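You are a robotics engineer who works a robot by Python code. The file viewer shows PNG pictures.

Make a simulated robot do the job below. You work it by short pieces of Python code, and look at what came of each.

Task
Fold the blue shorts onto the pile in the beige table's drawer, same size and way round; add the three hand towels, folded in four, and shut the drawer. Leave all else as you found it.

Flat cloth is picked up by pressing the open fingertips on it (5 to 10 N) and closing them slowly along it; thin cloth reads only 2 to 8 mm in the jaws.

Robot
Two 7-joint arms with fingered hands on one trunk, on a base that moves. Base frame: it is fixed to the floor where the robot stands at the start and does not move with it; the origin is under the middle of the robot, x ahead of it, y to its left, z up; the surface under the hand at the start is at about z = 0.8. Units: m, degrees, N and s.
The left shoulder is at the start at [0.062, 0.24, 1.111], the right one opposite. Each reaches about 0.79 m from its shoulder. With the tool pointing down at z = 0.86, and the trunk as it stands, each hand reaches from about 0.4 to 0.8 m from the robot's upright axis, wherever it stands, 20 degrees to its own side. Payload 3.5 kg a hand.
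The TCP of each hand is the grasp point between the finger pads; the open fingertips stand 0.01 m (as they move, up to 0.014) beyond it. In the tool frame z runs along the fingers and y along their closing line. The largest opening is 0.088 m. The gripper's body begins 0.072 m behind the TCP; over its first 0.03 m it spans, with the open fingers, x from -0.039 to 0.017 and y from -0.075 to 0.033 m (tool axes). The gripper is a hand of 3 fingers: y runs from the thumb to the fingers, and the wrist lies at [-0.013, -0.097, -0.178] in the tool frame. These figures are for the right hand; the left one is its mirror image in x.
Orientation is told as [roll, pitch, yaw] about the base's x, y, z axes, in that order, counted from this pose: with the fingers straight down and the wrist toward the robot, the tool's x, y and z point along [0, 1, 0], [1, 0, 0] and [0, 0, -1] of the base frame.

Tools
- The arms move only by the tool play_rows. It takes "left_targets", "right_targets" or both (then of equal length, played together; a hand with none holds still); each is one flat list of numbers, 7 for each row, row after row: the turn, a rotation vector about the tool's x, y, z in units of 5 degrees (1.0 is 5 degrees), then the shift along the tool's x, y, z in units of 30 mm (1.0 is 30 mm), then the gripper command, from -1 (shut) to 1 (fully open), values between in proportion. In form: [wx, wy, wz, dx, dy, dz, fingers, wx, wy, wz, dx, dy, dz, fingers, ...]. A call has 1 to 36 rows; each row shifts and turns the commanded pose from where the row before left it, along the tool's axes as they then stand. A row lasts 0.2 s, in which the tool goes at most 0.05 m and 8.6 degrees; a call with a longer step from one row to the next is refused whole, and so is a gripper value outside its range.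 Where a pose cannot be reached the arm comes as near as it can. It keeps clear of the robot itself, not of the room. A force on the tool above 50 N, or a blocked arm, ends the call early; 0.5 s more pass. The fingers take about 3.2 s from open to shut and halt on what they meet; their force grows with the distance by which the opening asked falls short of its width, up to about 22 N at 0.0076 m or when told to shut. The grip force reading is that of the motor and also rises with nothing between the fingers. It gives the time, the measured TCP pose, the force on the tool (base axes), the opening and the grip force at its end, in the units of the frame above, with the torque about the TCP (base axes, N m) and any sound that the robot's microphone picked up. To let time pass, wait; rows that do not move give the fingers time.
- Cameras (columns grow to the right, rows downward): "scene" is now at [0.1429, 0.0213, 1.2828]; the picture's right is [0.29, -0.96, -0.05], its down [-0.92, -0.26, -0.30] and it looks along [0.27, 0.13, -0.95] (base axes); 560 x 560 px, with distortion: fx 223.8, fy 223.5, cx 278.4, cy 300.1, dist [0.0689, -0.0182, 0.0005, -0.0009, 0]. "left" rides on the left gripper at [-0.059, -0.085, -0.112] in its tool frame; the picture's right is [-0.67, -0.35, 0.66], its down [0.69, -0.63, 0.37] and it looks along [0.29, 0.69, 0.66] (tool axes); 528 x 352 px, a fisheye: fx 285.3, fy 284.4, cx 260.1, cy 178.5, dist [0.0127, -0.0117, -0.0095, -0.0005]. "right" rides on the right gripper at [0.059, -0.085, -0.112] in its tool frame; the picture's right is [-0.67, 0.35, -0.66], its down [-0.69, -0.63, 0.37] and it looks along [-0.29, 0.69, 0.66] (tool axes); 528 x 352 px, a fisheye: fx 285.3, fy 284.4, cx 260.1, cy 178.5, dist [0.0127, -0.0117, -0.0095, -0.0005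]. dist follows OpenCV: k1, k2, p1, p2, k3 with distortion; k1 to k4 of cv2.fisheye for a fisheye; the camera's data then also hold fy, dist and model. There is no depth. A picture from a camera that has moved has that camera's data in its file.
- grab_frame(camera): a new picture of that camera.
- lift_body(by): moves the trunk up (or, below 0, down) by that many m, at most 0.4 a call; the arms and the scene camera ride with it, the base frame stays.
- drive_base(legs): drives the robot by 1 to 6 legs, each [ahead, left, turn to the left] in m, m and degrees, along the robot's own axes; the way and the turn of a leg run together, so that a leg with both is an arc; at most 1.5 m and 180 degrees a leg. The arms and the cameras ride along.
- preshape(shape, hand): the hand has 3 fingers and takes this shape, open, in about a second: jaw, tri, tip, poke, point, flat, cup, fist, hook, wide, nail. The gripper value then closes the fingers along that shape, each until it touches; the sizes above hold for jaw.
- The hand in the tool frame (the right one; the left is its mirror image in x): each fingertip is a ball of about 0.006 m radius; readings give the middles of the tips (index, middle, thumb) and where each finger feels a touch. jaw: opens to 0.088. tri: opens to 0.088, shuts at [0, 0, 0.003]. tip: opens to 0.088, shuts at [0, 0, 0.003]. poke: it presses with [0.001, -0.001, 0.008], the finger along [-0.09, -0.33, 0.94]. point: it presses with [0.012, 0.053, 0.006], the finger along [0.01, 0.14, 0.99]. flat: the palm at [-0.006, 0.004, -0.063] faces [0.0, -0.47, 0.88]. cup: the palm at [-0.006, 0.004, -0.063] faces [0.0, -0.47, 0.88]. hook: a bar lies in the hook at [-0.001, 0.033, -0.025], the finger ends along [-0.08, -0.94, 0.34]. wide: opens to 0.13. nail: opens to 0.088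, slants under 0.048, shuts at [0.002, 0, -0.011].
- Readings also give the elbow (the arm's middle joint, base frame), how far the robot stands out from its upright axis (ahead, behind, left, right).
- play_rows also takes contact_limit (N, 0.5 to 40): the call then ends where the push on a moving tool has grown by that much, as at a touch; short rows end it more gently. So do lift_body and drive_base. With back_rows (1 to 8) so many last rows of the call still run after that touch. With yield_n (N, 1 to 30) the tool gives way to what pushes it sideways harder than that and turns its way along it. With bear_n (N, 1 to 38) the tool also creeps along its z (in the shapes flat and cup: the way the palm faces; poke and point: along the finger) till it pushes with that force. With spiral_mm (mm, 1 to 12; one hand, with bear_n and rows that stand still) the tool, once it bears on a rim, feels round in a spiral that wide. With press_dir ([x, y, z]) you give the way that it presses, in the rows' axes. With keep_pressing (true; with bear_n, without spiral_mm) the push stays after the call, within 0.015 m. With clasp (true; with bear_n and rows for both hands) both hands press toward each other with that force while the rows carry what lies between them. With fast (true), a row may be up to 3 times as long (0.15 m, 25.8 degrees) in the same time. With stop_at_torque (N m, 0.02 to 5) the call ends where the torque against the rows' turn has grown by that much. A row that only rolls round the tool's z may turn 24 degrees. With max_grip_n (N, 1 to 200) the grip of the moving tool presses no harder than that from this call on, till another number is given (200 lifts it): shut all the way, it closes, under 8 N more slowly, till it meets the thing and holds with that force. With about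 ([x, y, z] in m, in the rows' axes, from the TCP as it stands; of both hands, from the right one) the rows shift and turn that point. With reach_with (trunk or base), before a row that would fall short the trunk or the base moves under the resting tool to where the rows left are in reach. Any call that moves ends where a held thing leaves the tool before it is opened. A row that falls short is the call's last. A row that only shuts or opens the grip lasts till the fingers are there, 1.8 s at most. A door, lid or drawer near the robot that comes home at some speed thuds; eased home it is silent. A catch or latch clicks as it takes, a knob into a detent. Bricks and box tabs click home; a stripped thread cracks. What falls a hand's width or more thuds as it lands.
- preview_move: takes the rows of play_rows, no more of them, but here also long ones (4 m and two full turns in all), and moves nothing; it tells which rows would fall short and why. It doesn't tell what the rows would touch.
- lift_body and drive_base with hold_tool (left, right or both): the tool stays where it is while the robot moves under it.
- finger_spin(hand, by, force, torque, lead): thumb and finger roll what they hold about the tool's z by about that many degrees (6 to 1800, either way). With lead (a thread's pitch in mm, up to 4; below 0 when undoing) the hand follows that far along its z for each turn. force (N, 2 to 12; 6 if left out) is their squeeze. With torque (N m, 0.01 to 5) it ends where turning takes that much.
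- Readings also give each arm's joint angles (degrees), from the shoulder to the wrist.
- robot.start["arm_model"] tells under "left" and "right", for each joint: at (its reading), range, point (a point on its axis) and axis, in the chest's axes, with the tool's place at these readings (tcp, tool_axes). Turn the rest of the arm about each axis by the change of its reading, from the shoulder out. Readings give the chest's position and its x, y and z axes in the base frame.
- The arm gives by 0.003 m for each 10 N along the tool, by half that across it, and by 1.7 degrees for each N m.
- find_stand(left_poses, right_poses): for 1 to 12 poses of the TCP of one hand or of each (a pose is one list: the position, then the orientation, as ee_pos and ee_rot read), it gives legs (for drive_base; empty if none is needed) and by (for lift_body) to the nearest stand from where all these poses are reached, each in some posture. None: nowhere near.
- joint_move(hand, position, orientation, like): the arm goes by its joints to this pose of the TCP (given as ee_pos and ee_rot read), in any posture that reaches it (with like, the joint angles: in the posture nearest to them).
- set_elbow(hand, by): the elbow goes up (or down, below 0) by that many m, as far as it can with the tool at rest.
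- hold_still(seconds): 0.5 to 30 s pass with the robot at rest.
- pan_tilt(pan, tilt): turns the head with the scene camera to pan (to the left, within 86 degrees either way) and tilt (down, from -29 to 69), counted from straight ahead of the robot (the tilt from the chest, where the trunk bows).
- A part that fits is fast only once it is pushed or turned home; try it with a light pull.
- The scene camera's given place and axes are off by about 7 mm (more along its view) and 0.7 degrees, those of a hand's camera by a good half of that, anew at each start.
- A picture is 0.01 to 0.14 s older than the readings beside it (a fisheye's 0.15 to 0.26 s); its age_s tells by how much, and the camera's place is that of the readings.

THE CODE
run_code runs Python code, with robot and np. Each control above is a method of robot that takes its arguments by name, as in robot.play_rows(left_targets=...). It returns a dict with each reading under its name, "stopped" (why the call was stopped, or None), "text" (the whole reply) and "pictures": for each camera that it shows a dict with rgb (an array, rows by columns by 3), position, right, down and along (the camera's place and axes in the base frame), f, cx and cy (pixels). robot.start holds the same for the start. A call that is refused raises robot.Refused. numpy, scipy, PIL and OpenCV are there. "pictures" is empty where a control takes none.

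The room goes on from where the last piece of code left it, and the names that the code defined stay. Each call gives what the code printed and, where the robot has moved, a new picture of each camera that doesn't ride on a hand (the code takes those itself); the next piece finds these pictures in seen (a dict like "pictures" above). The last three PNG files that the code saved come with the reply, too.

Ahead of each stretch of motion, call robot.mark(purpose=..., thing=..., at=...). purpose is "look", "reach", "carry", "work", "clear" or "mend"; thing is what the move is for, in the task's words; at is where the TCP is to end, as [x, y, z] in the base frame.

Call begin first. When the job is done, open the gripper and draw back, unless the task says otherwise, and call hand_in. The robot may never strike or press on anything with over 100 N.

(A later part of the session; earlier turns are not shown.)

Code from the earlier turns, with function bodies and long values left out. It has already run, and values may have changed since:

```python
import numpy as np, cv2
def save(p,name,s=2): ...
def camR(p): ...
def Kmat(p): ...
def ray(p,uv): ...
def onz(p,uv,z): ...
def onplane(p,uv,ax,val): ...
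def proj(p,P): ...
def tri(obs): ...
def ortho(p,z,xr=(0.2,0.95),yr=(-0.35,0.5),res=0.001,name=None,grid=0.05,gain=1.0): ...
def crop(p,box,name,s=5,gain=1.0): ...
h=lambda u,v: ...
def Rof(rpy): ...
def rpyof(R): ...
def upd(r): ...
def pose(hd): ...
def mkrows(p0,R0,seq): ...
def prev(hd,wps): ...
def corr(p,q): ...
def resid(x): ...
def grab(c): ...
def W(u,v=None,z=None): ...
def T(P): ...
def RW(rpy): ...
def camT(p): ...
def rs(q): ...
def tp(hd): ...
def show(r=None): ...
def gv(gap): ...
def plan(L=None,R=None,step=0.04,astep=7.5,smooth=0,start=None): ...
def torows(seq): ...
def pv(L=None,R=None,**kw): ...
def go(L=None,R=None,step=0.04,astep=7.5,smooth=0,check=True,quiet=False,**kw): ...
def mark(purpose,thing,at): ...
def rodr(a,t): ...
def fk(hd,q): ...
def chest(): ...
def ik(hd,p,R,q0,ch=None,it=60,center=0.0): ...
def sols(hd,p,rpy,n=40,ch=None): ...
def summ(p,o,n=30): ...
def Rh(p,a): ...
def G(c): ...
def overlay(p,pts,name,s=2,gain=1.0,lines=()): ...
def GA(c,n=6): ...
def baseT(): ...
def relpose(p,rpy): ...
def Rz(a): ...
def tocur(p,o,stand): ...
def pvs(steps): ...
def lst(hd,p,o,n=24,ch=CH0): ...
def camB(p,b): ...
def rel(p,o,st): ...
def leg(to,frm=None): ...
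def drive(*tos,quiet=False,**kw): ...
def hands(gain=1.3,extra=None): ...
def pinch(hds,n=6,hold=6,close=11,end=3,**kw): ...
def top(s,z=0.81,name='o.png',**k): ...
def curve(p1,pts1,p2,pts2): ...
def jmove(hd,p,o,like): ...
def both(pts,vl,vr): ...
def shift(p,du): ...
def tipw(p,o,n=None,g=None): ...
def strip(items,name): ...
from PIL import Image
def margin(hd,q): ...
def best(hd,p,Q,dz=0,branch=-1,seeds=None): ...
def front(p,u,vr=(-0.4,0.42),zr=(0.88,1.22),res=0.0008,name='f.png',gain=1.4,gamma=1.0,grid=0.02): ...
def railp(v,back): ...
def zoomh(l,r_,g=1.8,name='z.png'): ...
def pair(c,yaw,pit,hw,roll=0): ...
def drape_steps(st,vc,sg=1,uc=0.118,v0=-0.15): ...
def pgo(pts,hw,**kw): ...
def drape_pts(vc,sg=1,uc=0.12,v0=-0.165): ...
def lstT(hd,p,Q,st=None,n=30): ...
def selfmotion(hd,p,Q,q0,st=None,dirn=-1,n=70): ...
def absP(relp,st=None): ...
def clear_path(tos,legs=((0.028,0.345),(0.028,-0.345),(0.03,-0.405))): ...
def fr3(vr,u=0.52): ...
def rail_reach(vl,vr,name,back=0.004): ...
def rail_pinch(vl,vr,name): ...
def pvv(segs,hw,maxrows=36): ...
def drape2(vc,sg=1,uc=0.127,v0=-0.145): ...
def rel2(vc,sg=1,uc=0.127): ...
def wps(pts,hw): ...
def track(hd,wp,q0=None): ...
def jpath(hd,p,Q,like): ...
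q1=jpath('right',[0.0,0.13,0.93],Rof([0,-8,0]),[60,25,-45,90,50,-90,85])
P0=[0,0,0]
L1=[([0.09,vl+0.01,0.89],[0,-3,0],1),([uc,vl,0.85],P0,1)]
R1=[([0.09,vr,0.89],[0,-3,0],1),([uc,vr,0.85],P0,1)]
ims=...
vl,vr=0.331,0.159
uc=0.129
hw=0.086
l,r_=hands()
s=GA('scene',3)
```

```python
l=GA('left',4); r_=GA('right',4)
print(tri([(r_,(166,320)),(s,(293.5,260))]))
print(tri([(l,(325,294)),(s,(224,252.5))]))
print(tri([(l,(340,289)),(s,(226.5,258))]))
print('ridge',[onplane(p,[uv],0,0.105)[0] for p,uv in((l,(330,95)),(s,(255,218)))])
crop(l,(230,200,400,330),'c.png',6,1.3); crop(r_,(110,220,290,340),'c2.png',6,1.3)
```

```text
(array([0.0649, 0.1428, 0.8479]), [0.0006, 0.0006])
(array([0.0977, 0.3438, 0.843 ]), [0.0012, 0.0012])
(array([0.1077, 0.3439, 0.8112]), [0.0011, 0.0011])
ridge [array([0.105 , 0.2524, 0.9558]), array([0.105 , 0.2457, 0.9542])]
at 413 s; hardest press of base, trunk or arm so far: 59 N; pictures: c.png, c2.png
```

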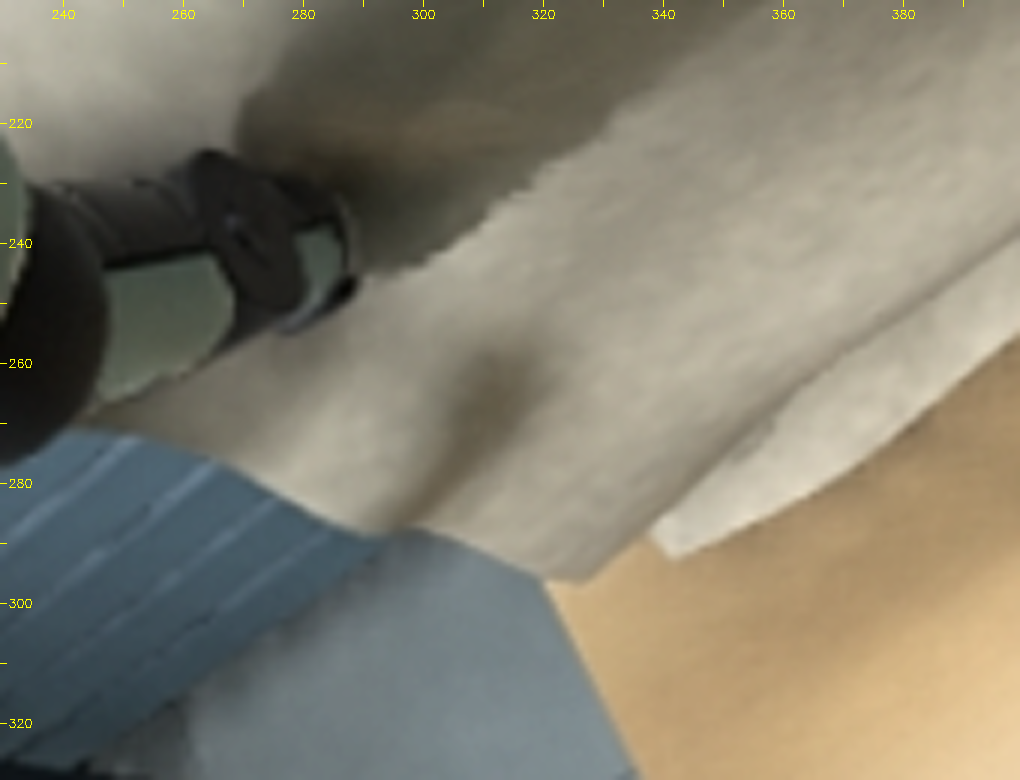

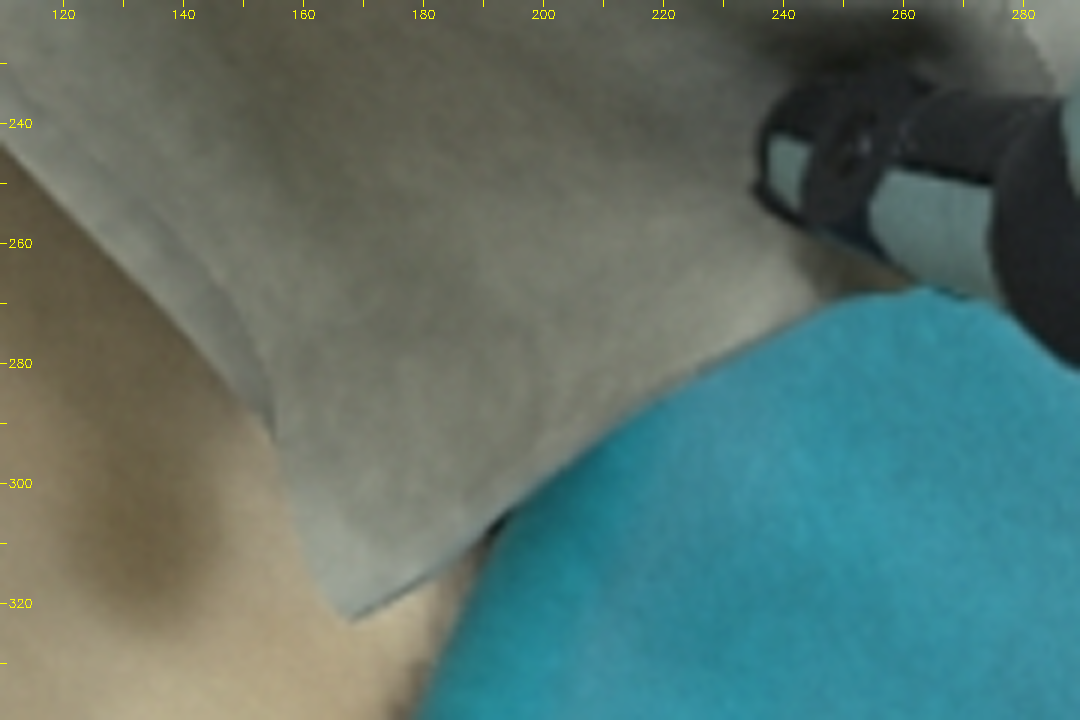

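```python
vc=0.053
car=[((0.04,0.17,0.95),-1,-20,-1),((-0.02,vc+0.01,0.935),-2,-34,-1),((-0.033,vc,0.865),-2,-36,-1)]
lay=[((-0.042,vc,0.825),-2,-36,-1),((-0.07,vc,0.797),-2,-36,-1),((-0.105,vc,0.768),-2,-35,-1),((-0.13,vc,0.748),-2,-33,-1,3)]
out=[((-0.138,vc,0.756),-2,-32,gv(0.03),5),((-0.18,vc,0.775),-2,-28,gv(0.04)),((-0.19,vc,0.85),-2,-20,gv(0.06))]
print(pgo(car+lay+out,hw,dry=True,step=0.03,smooth=1))
L,R=wps(car+lay+out,hw); print(track('left',L)[::3]); print(track('right',R)[::3])
```

```text
31 rows; right hand would fall short: row 30, 31 (row 30: joint 4 at its end (1 is at the shoulder); short by 0.021 m and 2.0 degrees; the last pose is in reach with the trunk moved by 0.05 m; with reach_with the robot looks for a place from which the rows are in reach)
[[  64   27  -30   88   51 -100   74   98    0]
 [  59   24  -34  105   41 -108   85   95    0]
 [  58   17  -44  108   26 -109   93   93    0]
 [  56   12  -55  105   13 -108  101   91    0]
 [  52   13  -63   99    3 -102  108   90    0]
 [  47   12  -69   98   -3 -101  113   88    0]
 [  41   11  -73   99   -6 -104  116   86    0]
 [  39   11  -74   99   -7 -105  117   85    0]
 [  39   11  -74  101   -6 -106  116   85    0]
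 [  33    9  -73  110   -3 -114  112   83    0]
 [  30    0  -61  121   10 -129   99   83    0]]
[[  69   25  -37   84   51 -101   81   99    0]
 [  58   34  -35  110   46 -106   88   96    0]
 [  45   46  -33  124   36  -97   89   95    0]
 [  31   55  -32  130   19  -83   91   95    0]
 [  23   54  -38  126    2  -73   95   93    0]
 [  16   52  -41  124  -11  -69  100   91    0]
 [   9   51  -44  125  -19  -68  104   91    0]
 [   7   52  -45  125  -21  -69  104   91    0]
 [   6   52  -44  127  -19  -70  104   91    0]
 [   1   55  -43  138  -13  -76  101   92    0]
 [  -9   -9    0  141   19  -76   13   82   50]]
at 413 s; hardest press of base, trunk or arm so far: 59 N; pictures: scene
```

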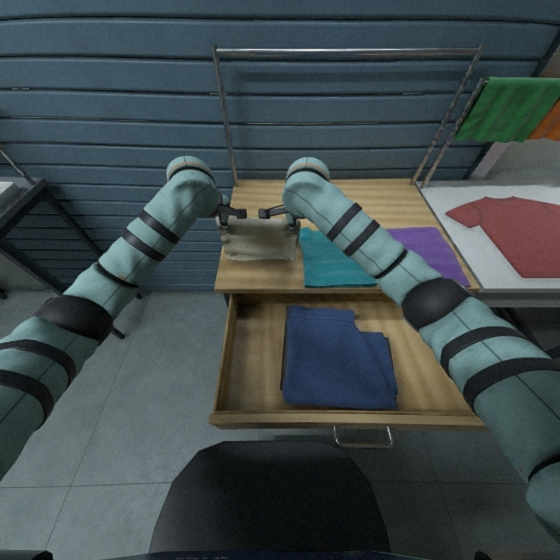

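```python
def chk(st,poses):
    o=[]
    for (c,y,p,hw_) in poses:
        for hd,(pp,Q) in zip(('left','right'),pair(c,y,p,hw_)):
            M=Rz(-st[2]); bb=best(hd,M@(pp-[st[0],st[1],0]),M@Q); o.append(None if bb[1] is None else (round(bb[0]),round(bb[1][3])))
    return o
for st in[(-0.582,0.05,0),(-0.582,0.03,0),(-0.58,0.01,0),(-0.585,0.05,-4)]:
    print(st,chk(st,[((0.125,0.0,0.81),0,0,0.086),((-0.13,0.053,0.748),-2,-33,0.086),((-0.18,0.053,0.775),-2,-28,0.086),((-0.30,0.04,0.84),0,20,0.086),((-0.20,0.04,0.75),0,33,0.086)]))
```

```text
(-0.582, 0.05, 0) [(37, 39), (53, 55), (29, 115), (29, 115), (16, 128), (17, 127), None, None, (35, 109), (33, 111)]
(-0.582, 0.03, 0) [(42, 44), (51, 53), (27, 117), (31, 113), (14, 130), (19, 125), None, None, (33, 111), (35, 109)]
(-0.58, 0.01, 0) [(47, 49), (50, 52), (26, 118), (34, 110), (13, 131), (22, 122), None, (3, 141), (31, 113), (36, 108)]
(-0.585, 0.05, -4) [(47, 49), (41, 43), (27, 117), (32, 112), (14, 130), (20, 124), None, None, (32, 112), (37, 106)]
at 413 s; hardest press of base, trunk or arm so far: 59 N; pictures: none, as the robot has not moved
```

```python
mark('carry','cream hand towel',[-0.13,0.139,0.748])
r=pgo([((0.06,0.225,0.95),0,-20,-1),((0.0,0.21,0.95),-1,-32,-1)],hw,step=0.025,smooth=1,quiet=True)
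r=drive([-0.584,0.16,0],[-0.584,0.04,0],quiet=True); print(baseT(),tp('left')[0],tp('right')[0])
r=pgo([((-0.033,vc,0.865),-2,-36,-1)],hw,step=0.025)
l=GA('left',3); r_=GA('right',3); hands(); s=GA('scene',3); crop(s,(200,230,360,420),'c.png',6,1.7)
print(pgo(lay+out[:2],hw,dry=True,step=0.015,smooth=1))
```

```text
[-0.5853  0.0419 -0.1   ] [-0.0214  0.1422  0.9499] [-0.0247 -0.0302  0.95  ]
t 418.6 stopped: None
left [-0.0305  0.1387  0.8648] [  0.3 -35.8  -2.2] F [ 0.1 -2.4 -1. ] gap 0.0056 gf 22.3 elb [-0.338  0.41   0.895] [39.6, 34.8, -46.7, 118.3, 6.0, -87.3, 92.1]
right [-0.0366 -0.0325  0.8644] [  0.1 -35.8  -2.2] F [-3.7  1.3 -1.2] gap 0.0078 gf 21.9 elb [-0.309 -0.309  0.911] [47.2, 32.7, -55.9, 116.0, 9.6, -100.4, 105.8]
base [-0.5853  0.042 ] -0.1 chest [-0.5546  0.0412  1.1153] [-0.194, 0.26] [0.58, 0.25, 0.44, 0.42]
  > left joints allow a turn about the tool's z of: [110.0, -70.0]
  > right joints allow a turn about the tool's z of: [70.0, -120.0]
  > hardest press of base, trunk or arm so far: 59 N
  > stops so far: 1
22 rows; every row is in reach
at 419 s; hardest press of base, trunk or arm so far: 59 N; pictures: scene, h.png, c.png
```

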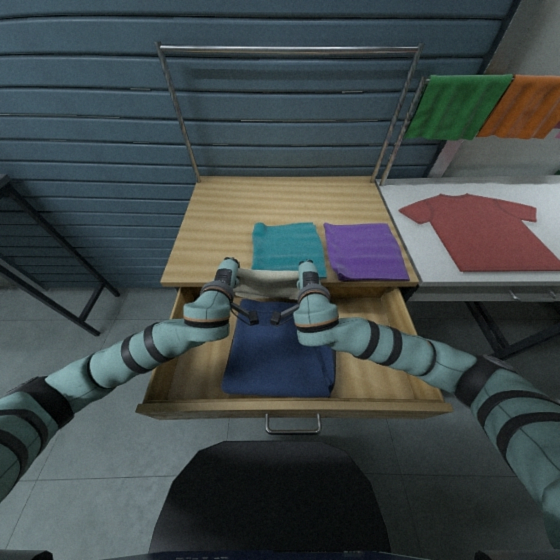

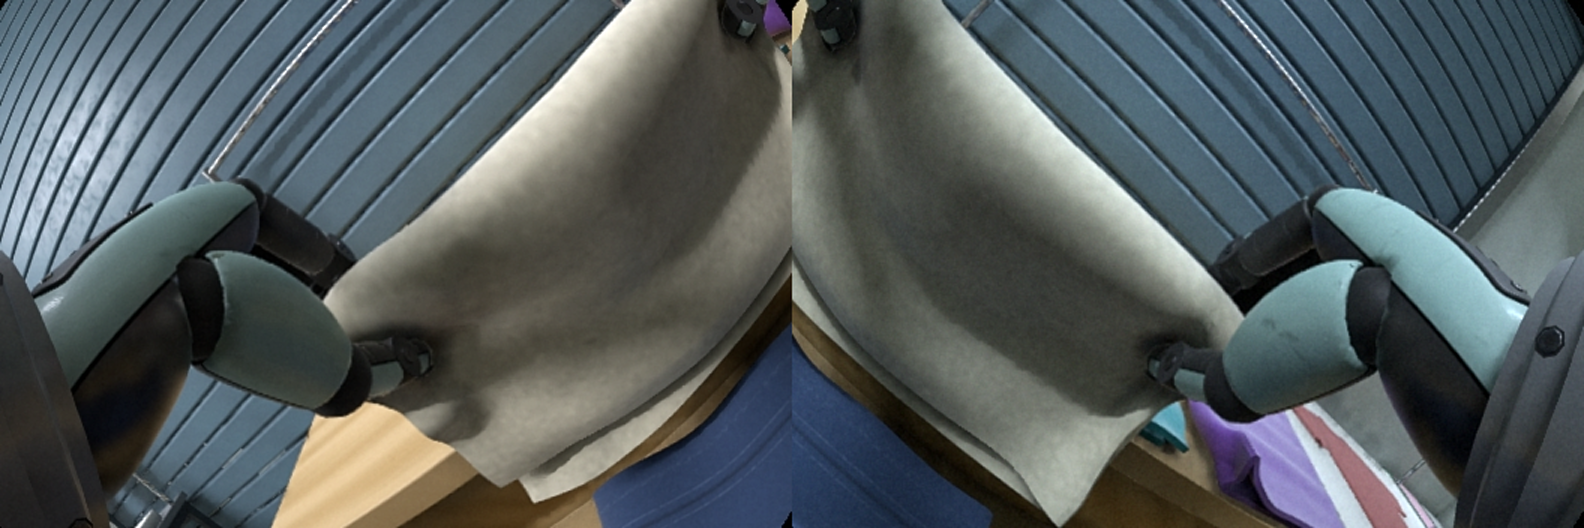

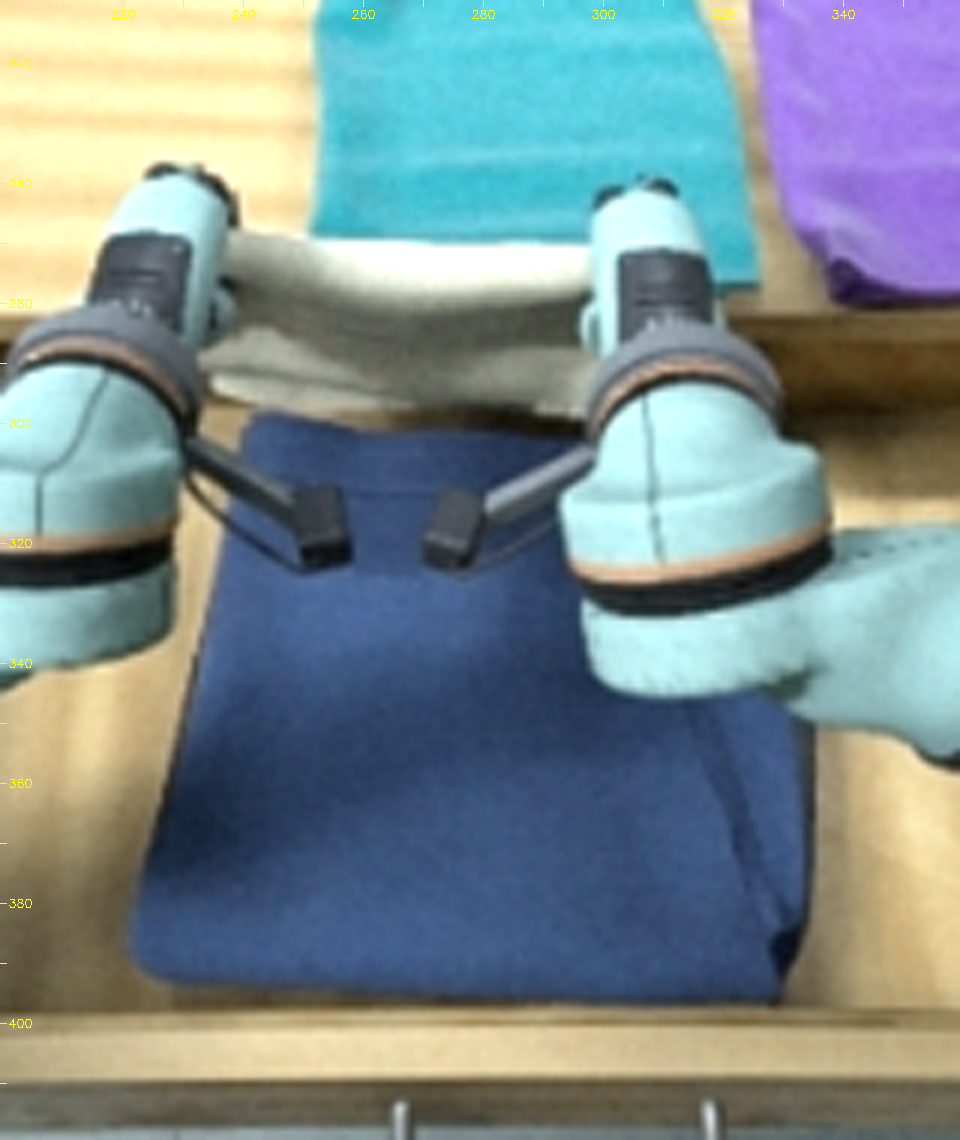

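```python
print('waist left corner',tri([(l,(397,327)),(s,(240,300))]))
crop(l,(380,200,528,352),'c.png',6,2.0); crop(r_,(0,220,160,352),'c2.png',6,2.0)
# plane sweep on the shorts between the scene and the hand cameras
def patch(p,z,xr,yr,res=0.001): 
    g=cv2.cvtColor(ortho(p,z,xr=xr,yr=yr,res=res),cv2.COLOR_RGB2GRAY).astype(np.float32); return cv2.GaussianBlur(g,(0,0),1.0)-cv2.GaussianBlur(g,(0,0),5)
l=GA('left',10); r_=GA('right',10); s=GA('scene',10)
for z in np.arange(0.70,0.745,0.004):
    a,b,c=[patch(p,z,(-0.085,-0.03),(0.025,0.085)) for p in(l,r_,s)]
    cc=lambda a,b:float((a*b).sum()/np.sqrt((a*a).sum()*(b*b).sum()+1e-9))
    print('%.3f %.2f %.2f %.2f'%(z,cc(a,b),cc(a,c),cc(b,c)))
```

```text
waist left corner (array([0.0131, 0.1546, 0.6934]), [0.005, 0.005])
0.700 0.04 0.04 0.08
0.704 0.04 0.03 0.08
0.708 0.05 0.01 0.11
0.712 0.05 -0.00 0.11
0.716 0.05 -0.01 0.12
0.720 0.05 -0.00 0.10
0.724 0.05 -0.00 0.05
0.728 0.06 -0.03 -0.02
0.732 0.06 -0.04 -0.04
0.736 0.07 -0.02 -0.01
0.740 0.14 -0.00 0.01
0.744 0.17 0.10 0.07
at 419 s; hardest press of base, trunk or arm so far: 59 N; pictures: c.png, c2.png
```

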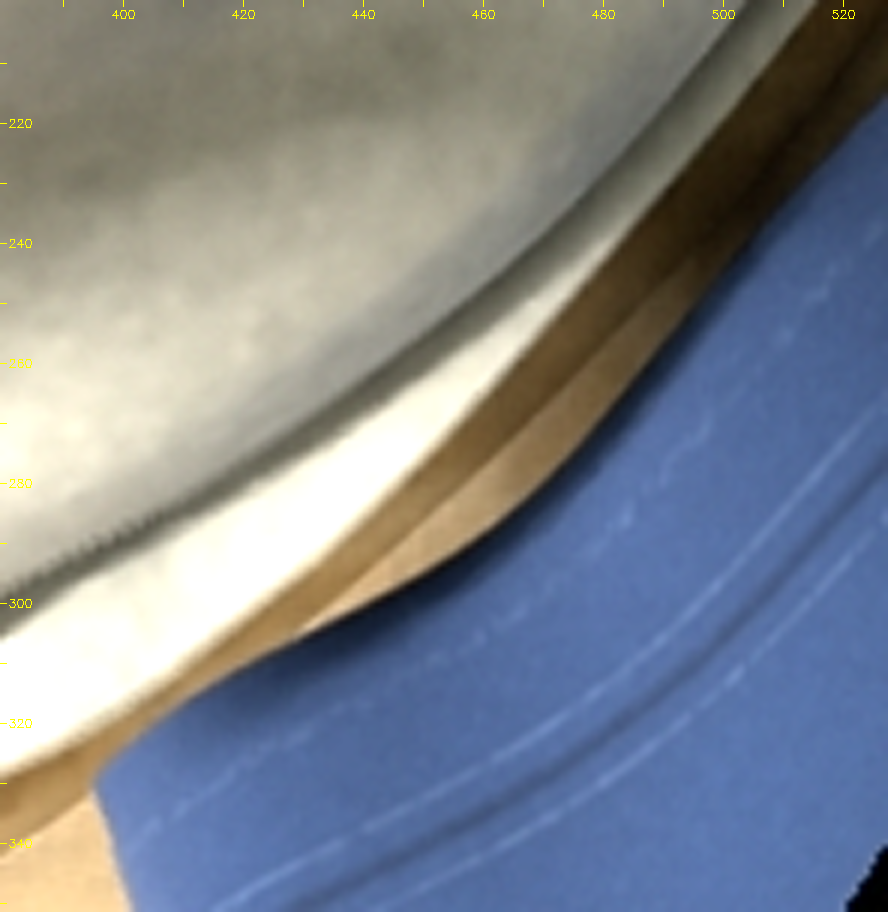

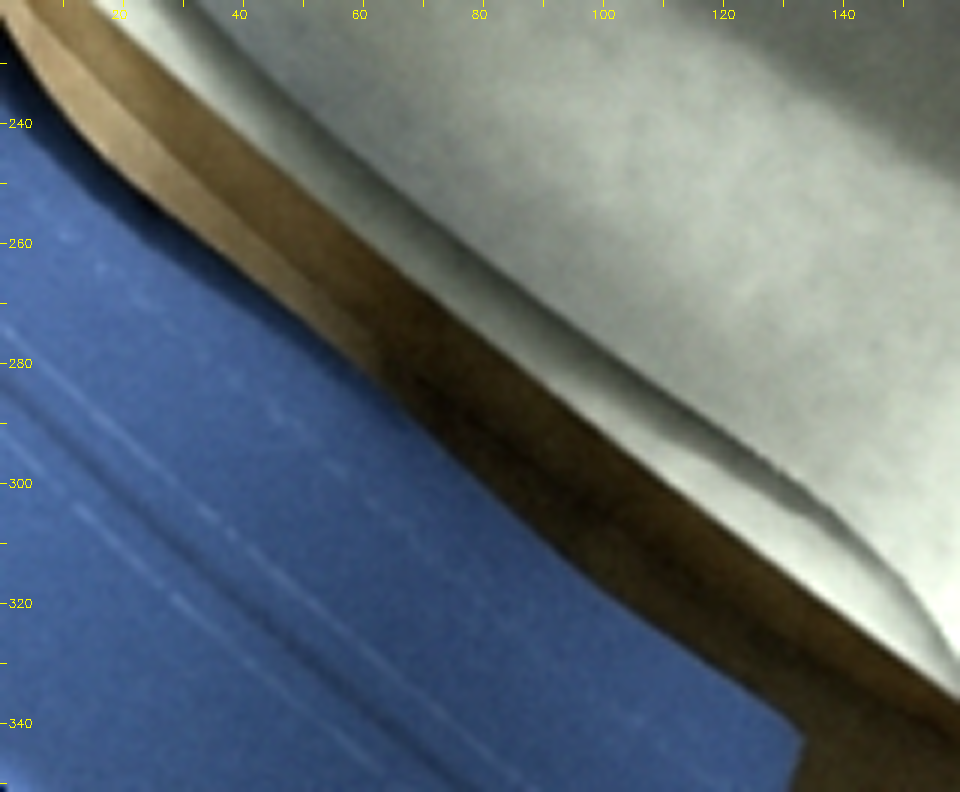

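```python
lay=[((-0.042,vc,0.825),-2,-36,-1),((-0.07,vc,0.797),-2,-36,-1),((-0.105,vc,0.768),-2,-34,-1),((-0.128,vc,0.747),-2,-31,-1,3)]
mark('work','cream hand towel',[-0.128,0.139,0.747])
r=pgo(lay,hw,step=0.014,smooth=1)
l=GA('left',3); r_=GA('right',3); hands(); s=GA('scene',4); crop(s,(200,260,360,420),'c.png',6,1.7)
```

```text
t 421.9 stopped: None
left [-0.1248  0.138   0.7478] [ -0.4 -31.3  -2.1] F [ 1.4 -2.5 -0.7] gap 0.0056 gf 22.2 elb [-0.416  0.422  0.859] [24.8, 34.7, -58.0, 117.5, -12.3, -83.1, 102.1]
right [-0.1308 -0.0339  0.7476] [ -0.2 -31.4  -1.6] F [-4.6  2.7 -0.6] gap 0.0074 gf 22.3 elb [-0.375 -0.32   0.867] [33.8, 32.2, -68.4, 115.2, -5.3, -99.2, 115.7]
base [-0.5853  0.042 ] -0.1 chest [-0.5556  0.041   1.1153] [-0.194, 0.26] [0.48, 0.25, 0.45, 0.42]
  > left joints allow a turn about the tool's z of: [210.0, -60.0]
  > right joints allow a turn about the tool's z of: [60.0, -150.0]
  > hardest press of base, trunk or arm so far: 59 N
  > stops so far: 1
at 422 s; hardest press of base, trunk or arm so far: 59 N; pictures: scene, h.png, c.png
```

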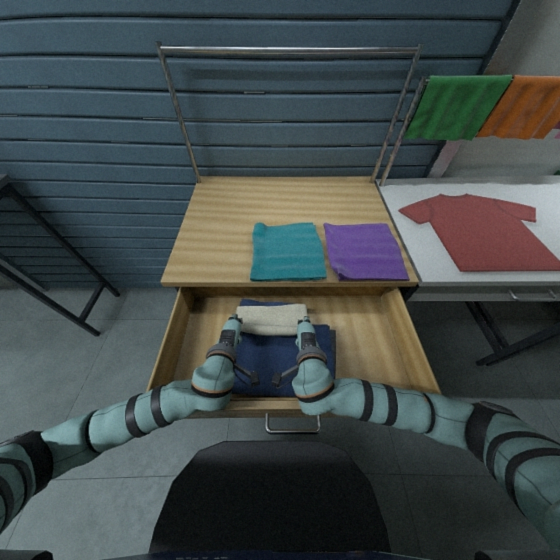

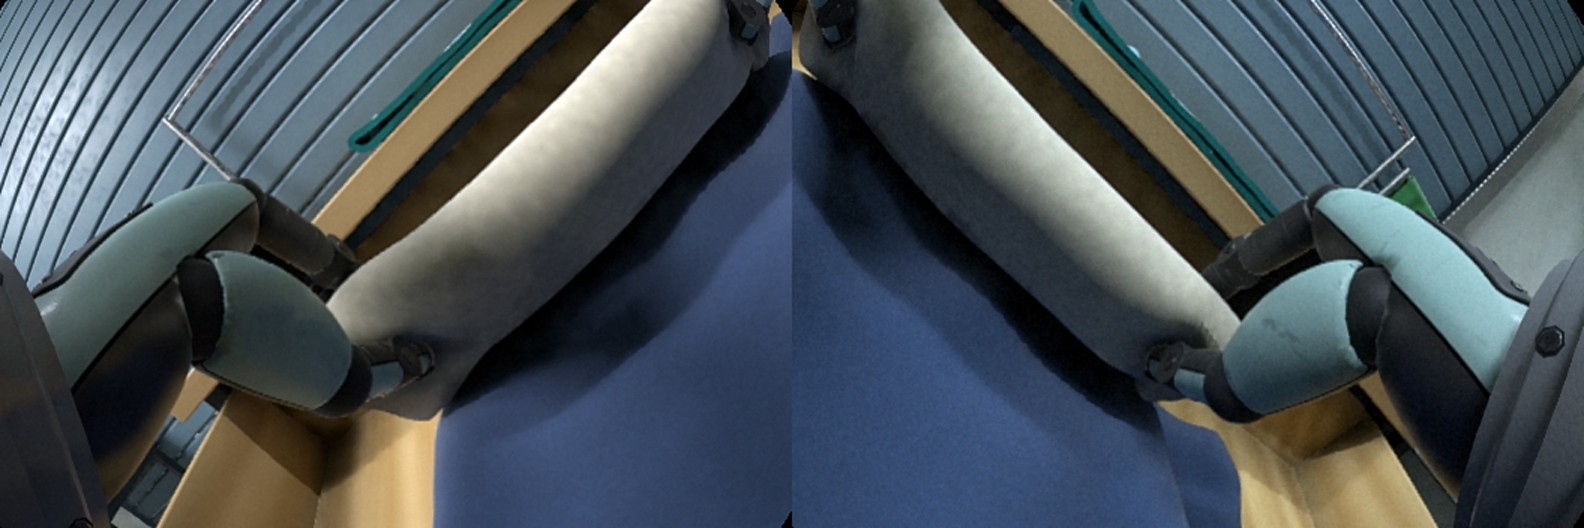

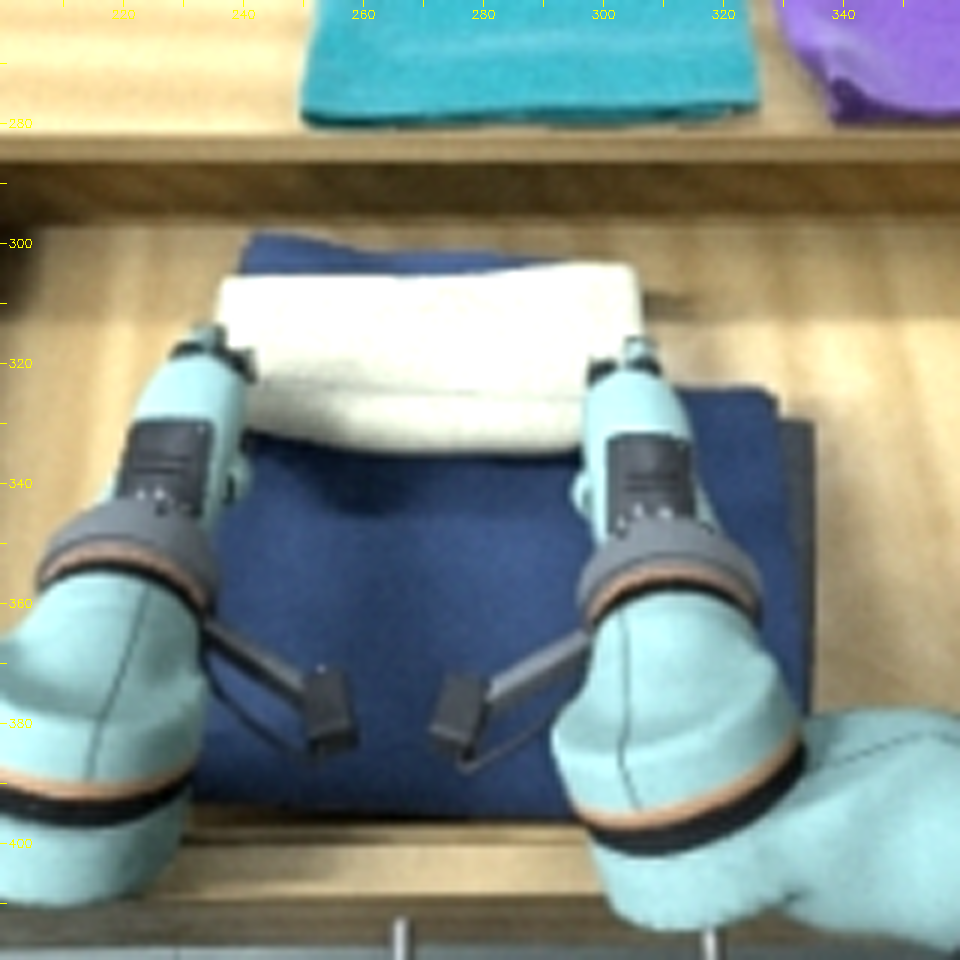

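```python
l=GA('left',8); r_=GA('right',8)
def gam(p,name,g=0.5,k=1.2,s_=2.5,box=None):
    im=p['rgb'] if box is None else p['rgb'][box[1]:box[3],box[0]:box[2]]
    Image.fromarray(cv2.resize(np.clip(255*(im/255.)**g*k,0,255).astype(np.uint8),None,fx=s_,fy=s_,interpolation=cv2.INTER_CUBIC)).save(name)
gam(l,'l.png',s_=4,box=(200,0,528,320)); gam(r_,'r.png',s_=4,box=(0,0,328,320))
ortho(s,0.737,xr=(-0.2,0.03),yr=(-0.13,0.22),name='o.png',gain=1.1,res=0.0004)
```

```text
at 422 s; hardest press of base, trunk or arm so far: 59 N; pictures: l.png, r.png, o.png
```

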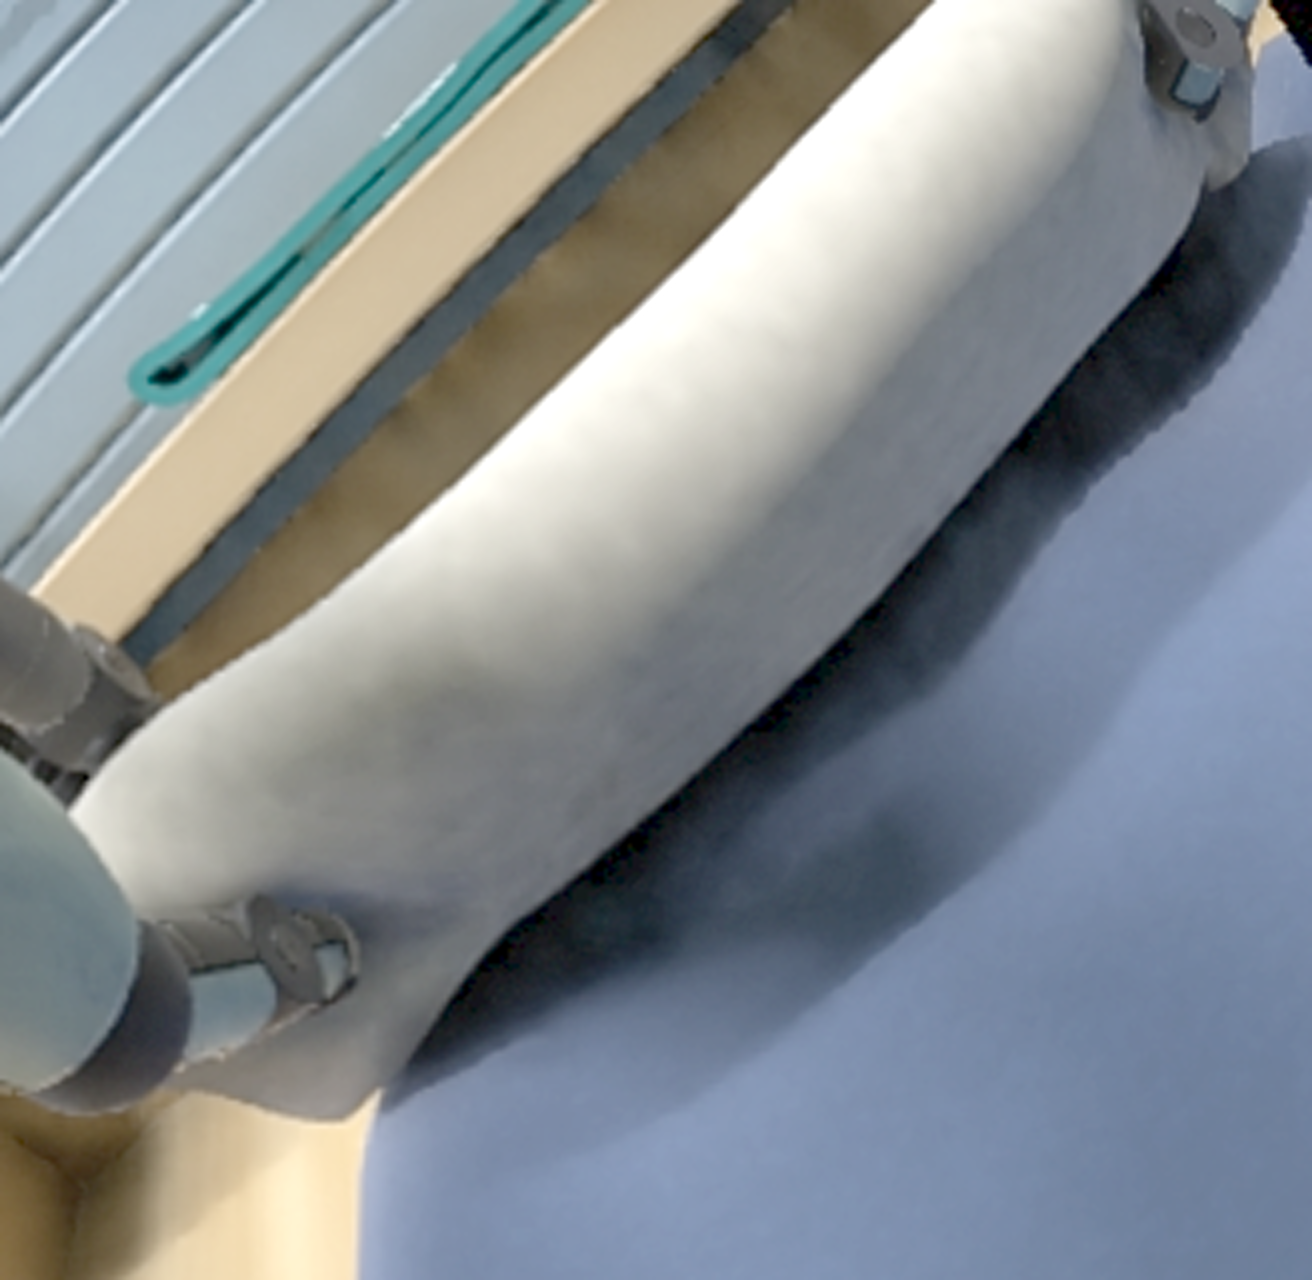

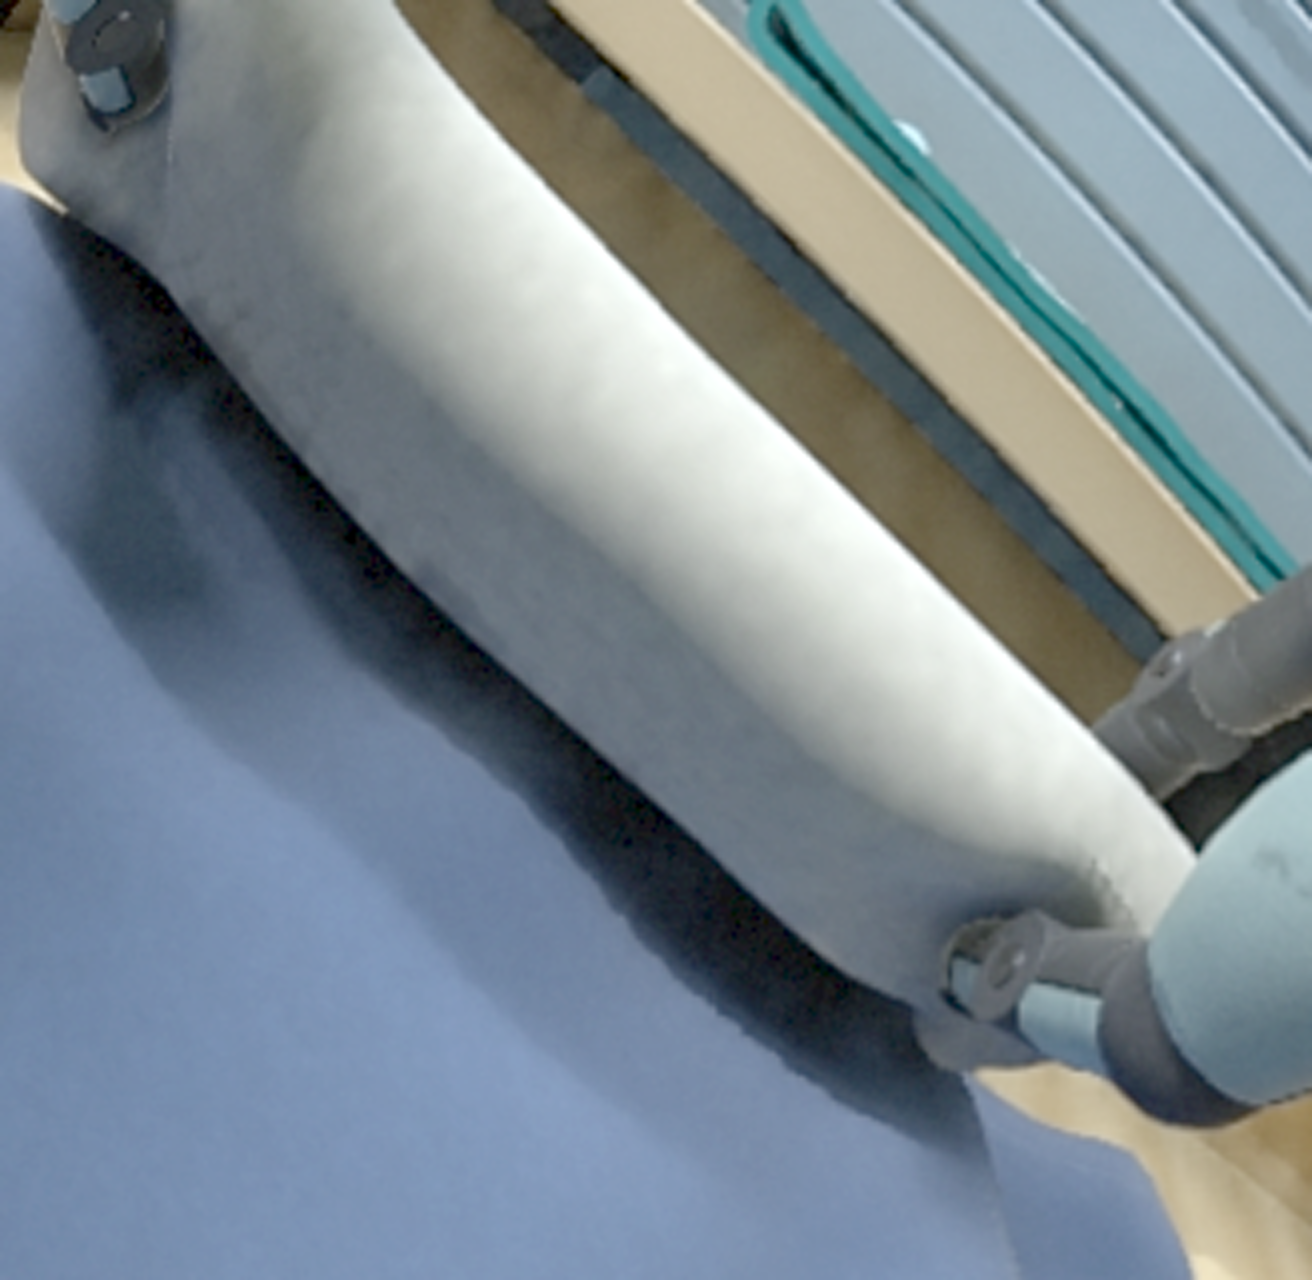

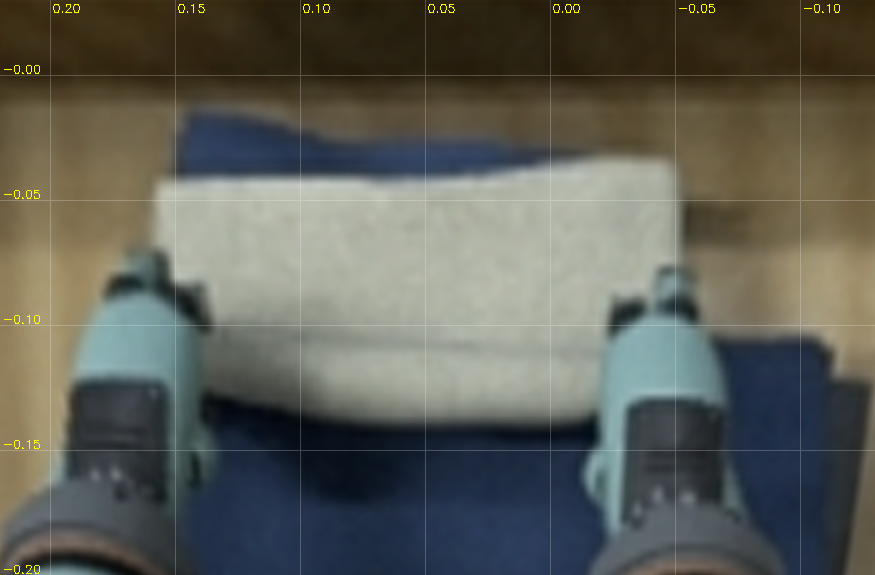

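```python
out=[((-0.134,vc,0.752),-2,-30,gv(0.032),5),((-0.155,vc,0.757),-2,-27,None,2),((-0.18,vc,0.768),-2,-22,None,2),((-0.18,vc,0.82),-2,-12,gv(0.06)),((-0.12,0.04,0.89),-1,-6,1)]
print(pgo(out,hw,dry=True,step=0.025))
mark('clear','cream hand towel',[-0.12,0.126,0.89])
r=pgo(out,hw,step=0.025)
l=GA('left',4); r_=GA('right',4); hands(); s=GA('scene',6)
ortho(s,0.737,xr=(-0.32,0.03),yr=(-0.16,0.24),name='o.png',gain=1.5,res=0.0004)
```

```text
16 rows; every row is in reach
t 425.6 stopped: None
left [-0.1174  0.1255  0.8894] [ 0.  -5.8 -0.8] F [-0.8  0.1 -2.1] gap 0.0814 gf 0.1 elb [-0.353  0.299  0.85 ] [36.3, 10.1, -25.4, 128.1, 51.1, -142.1, 89.5]
right [-0.1203 -0.047   0.8894] [ 0.2 -5.7 -1.2] F [-4.8 -2.2  2.3] gap 0.0836 gf 0.0 elb [-0.351 -0.223  0.853] [37.0, 11.4, -26.8, 128.4, 53.3, -144.7, 94.6]
base [-0.5853  0.042 ] -0.1 chest [-0.5544  0.0408  1.1152] [-0.194, 0.26] [0.53, 0.25, 0.33, 0.34]
  > left joints allow a turn about the tool's z of: [320.0, -30.0]
  > right joints allow a turn about the tool's z of: [30.0, -330.0]
  > hardest press of base, trunk or arm so far: 59 N
  > stops so far: 1
at 427 s; hardest press of base, trunk or arm so far: 59 N; pictures: scene, h.png, o.png
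```

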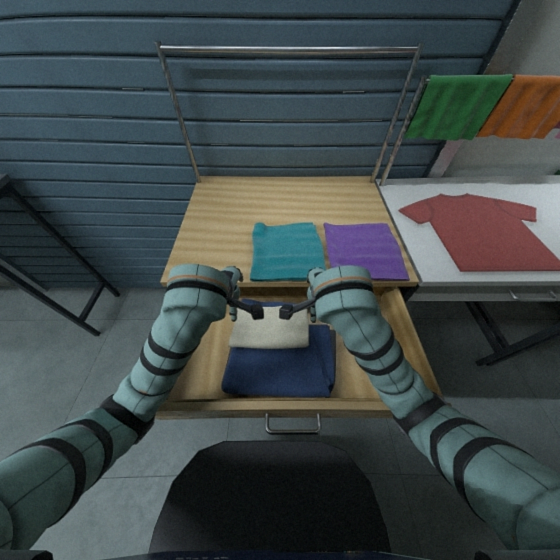

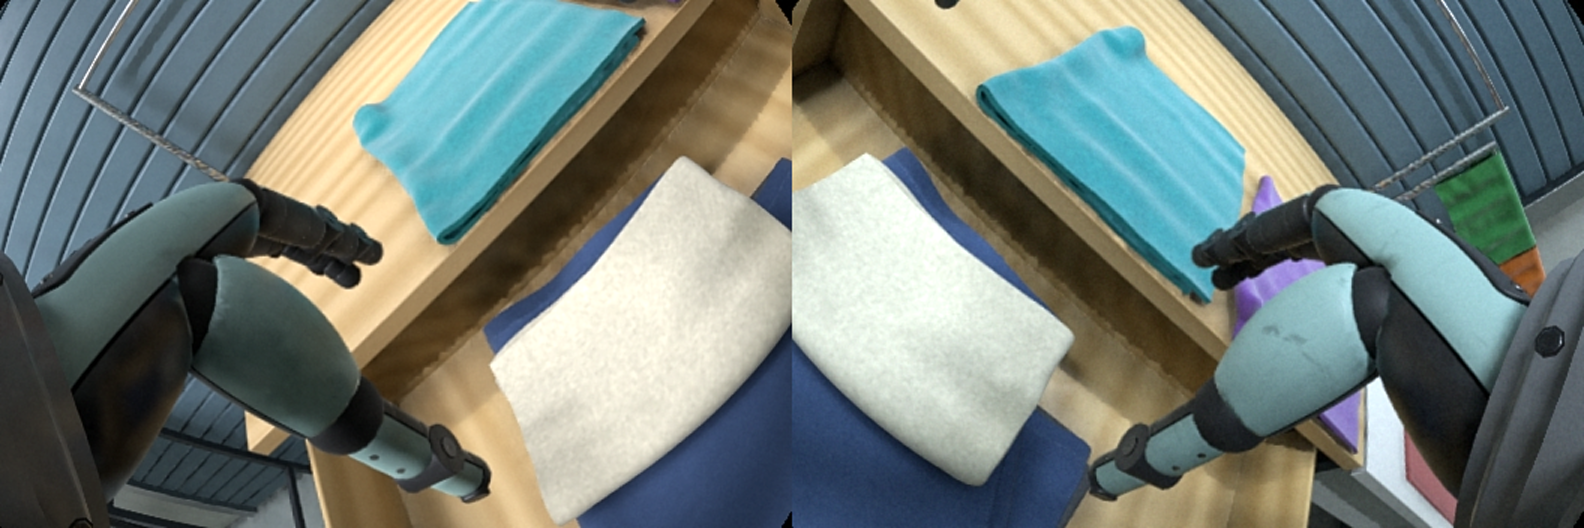

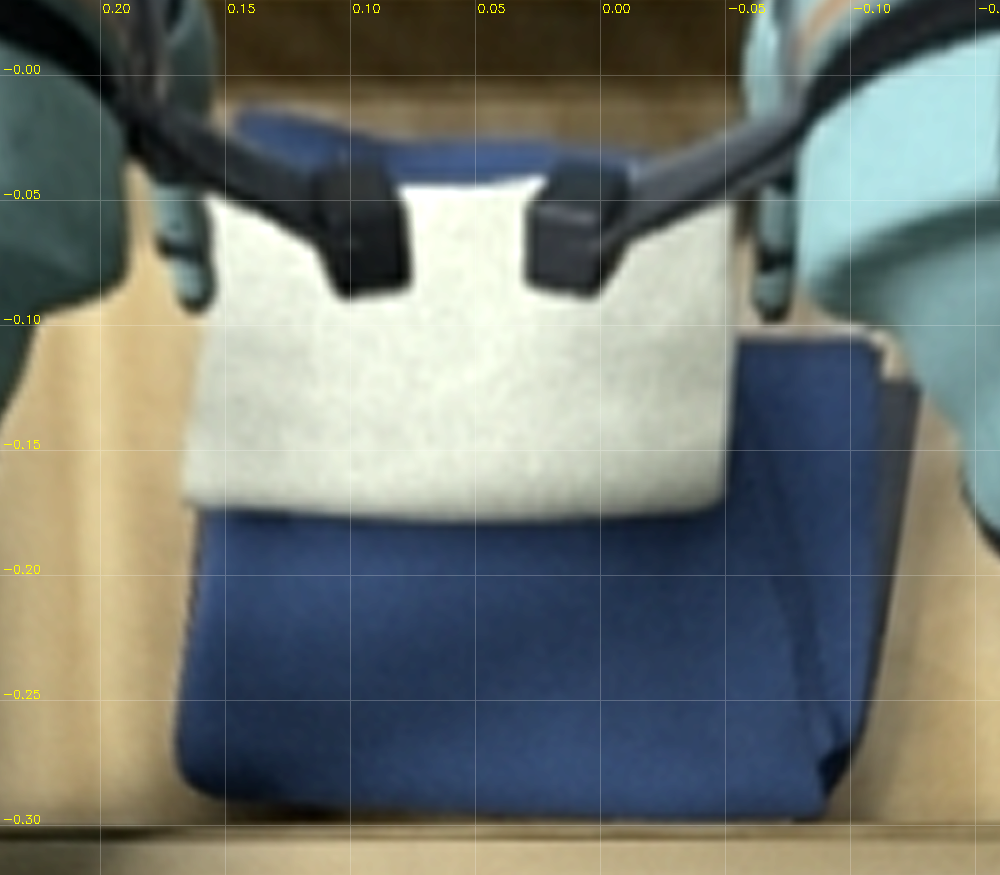

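```python
l=GA('left',10); r_=GA('right',10)
print('far right',tri([(l,(455,104)),(r_,(188,226))]))
print('far left',tri([(l,(327,244)),(r_,(49,102))]))
print('shorts far left',tri([(l,(322,219)),(r_,(75,99))]))
def patch(p,z,xr,yr,res=0.0006): 
    g=cv2.cvtColor(ortho(p,z,xr=xr,yr=yr,res=res),cv2.COLOR_RGB2GRAY).astype(np.float32); return cv2.GaussianBlur(g,(0,0),0.8)-cv2.GaussianBlur(g,(0,0),4)
def height(a,b,u,v,zs=np.arange(0.70,0.80,0.001),d=0.014):
    c=[]
    for z in zs:
        A,B=[patch(p,z,(u-d,u+d),(v-d,v+d)) for p in(a,b)]; c.append(float((A*B).sum()/np.sqrt((A*A).sum()*(B*B).sum()+1e-9)))
    i=int(np.argmax(c)); return round(float(zs[i]),3),round(c[i],2)
for u in(-0.065,-0.10,-0.14): print(u,[height(l,r_,u,v) for v in(0.12,0.08,0.04,0.0)])
print('teal',[height(l,r_,u,0.0,zs=np.arange(0.79,0.84,0.001)) for u in(0.03,0.06)])
gam(l,'l.png',g=0.8,k=1.1,s_=4,box=(280,60,528,352)); gam(r_,'r.png',g=0.8,k=1.1,s_=4,box=(0,60,248,352))
```

```text
far right (array([-0.0407, -0.0555,  0.7413]), [0.0006, 0.0006])
far left (array([-0.049 ,  0.1499,  0.7403]), [0.0009, 0.0009])
shorts far left (array([-0.0018,  0.146 ,  0.7174]), [0.0002, 0.0002])
-0.065 [(0.754, 0.8), (0.749, 0.87), (0.787, 0.96), (0.756, 0.96)]
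-0.1 [(0.744, 0.7), (0.743, 0.79), (0.745, 0.86), (0.747, 0.92)]
-0.14 [(0.774, 0.16), (0.747, 0.83), (0.748, 0.91), (0.747, 0.92)]
teal [(0.805, 0.85), (0.818, 0.87)]
at 429 s; hardest press of base, trunk or arm so far: 59 N; pictures: l.png, r.png
```

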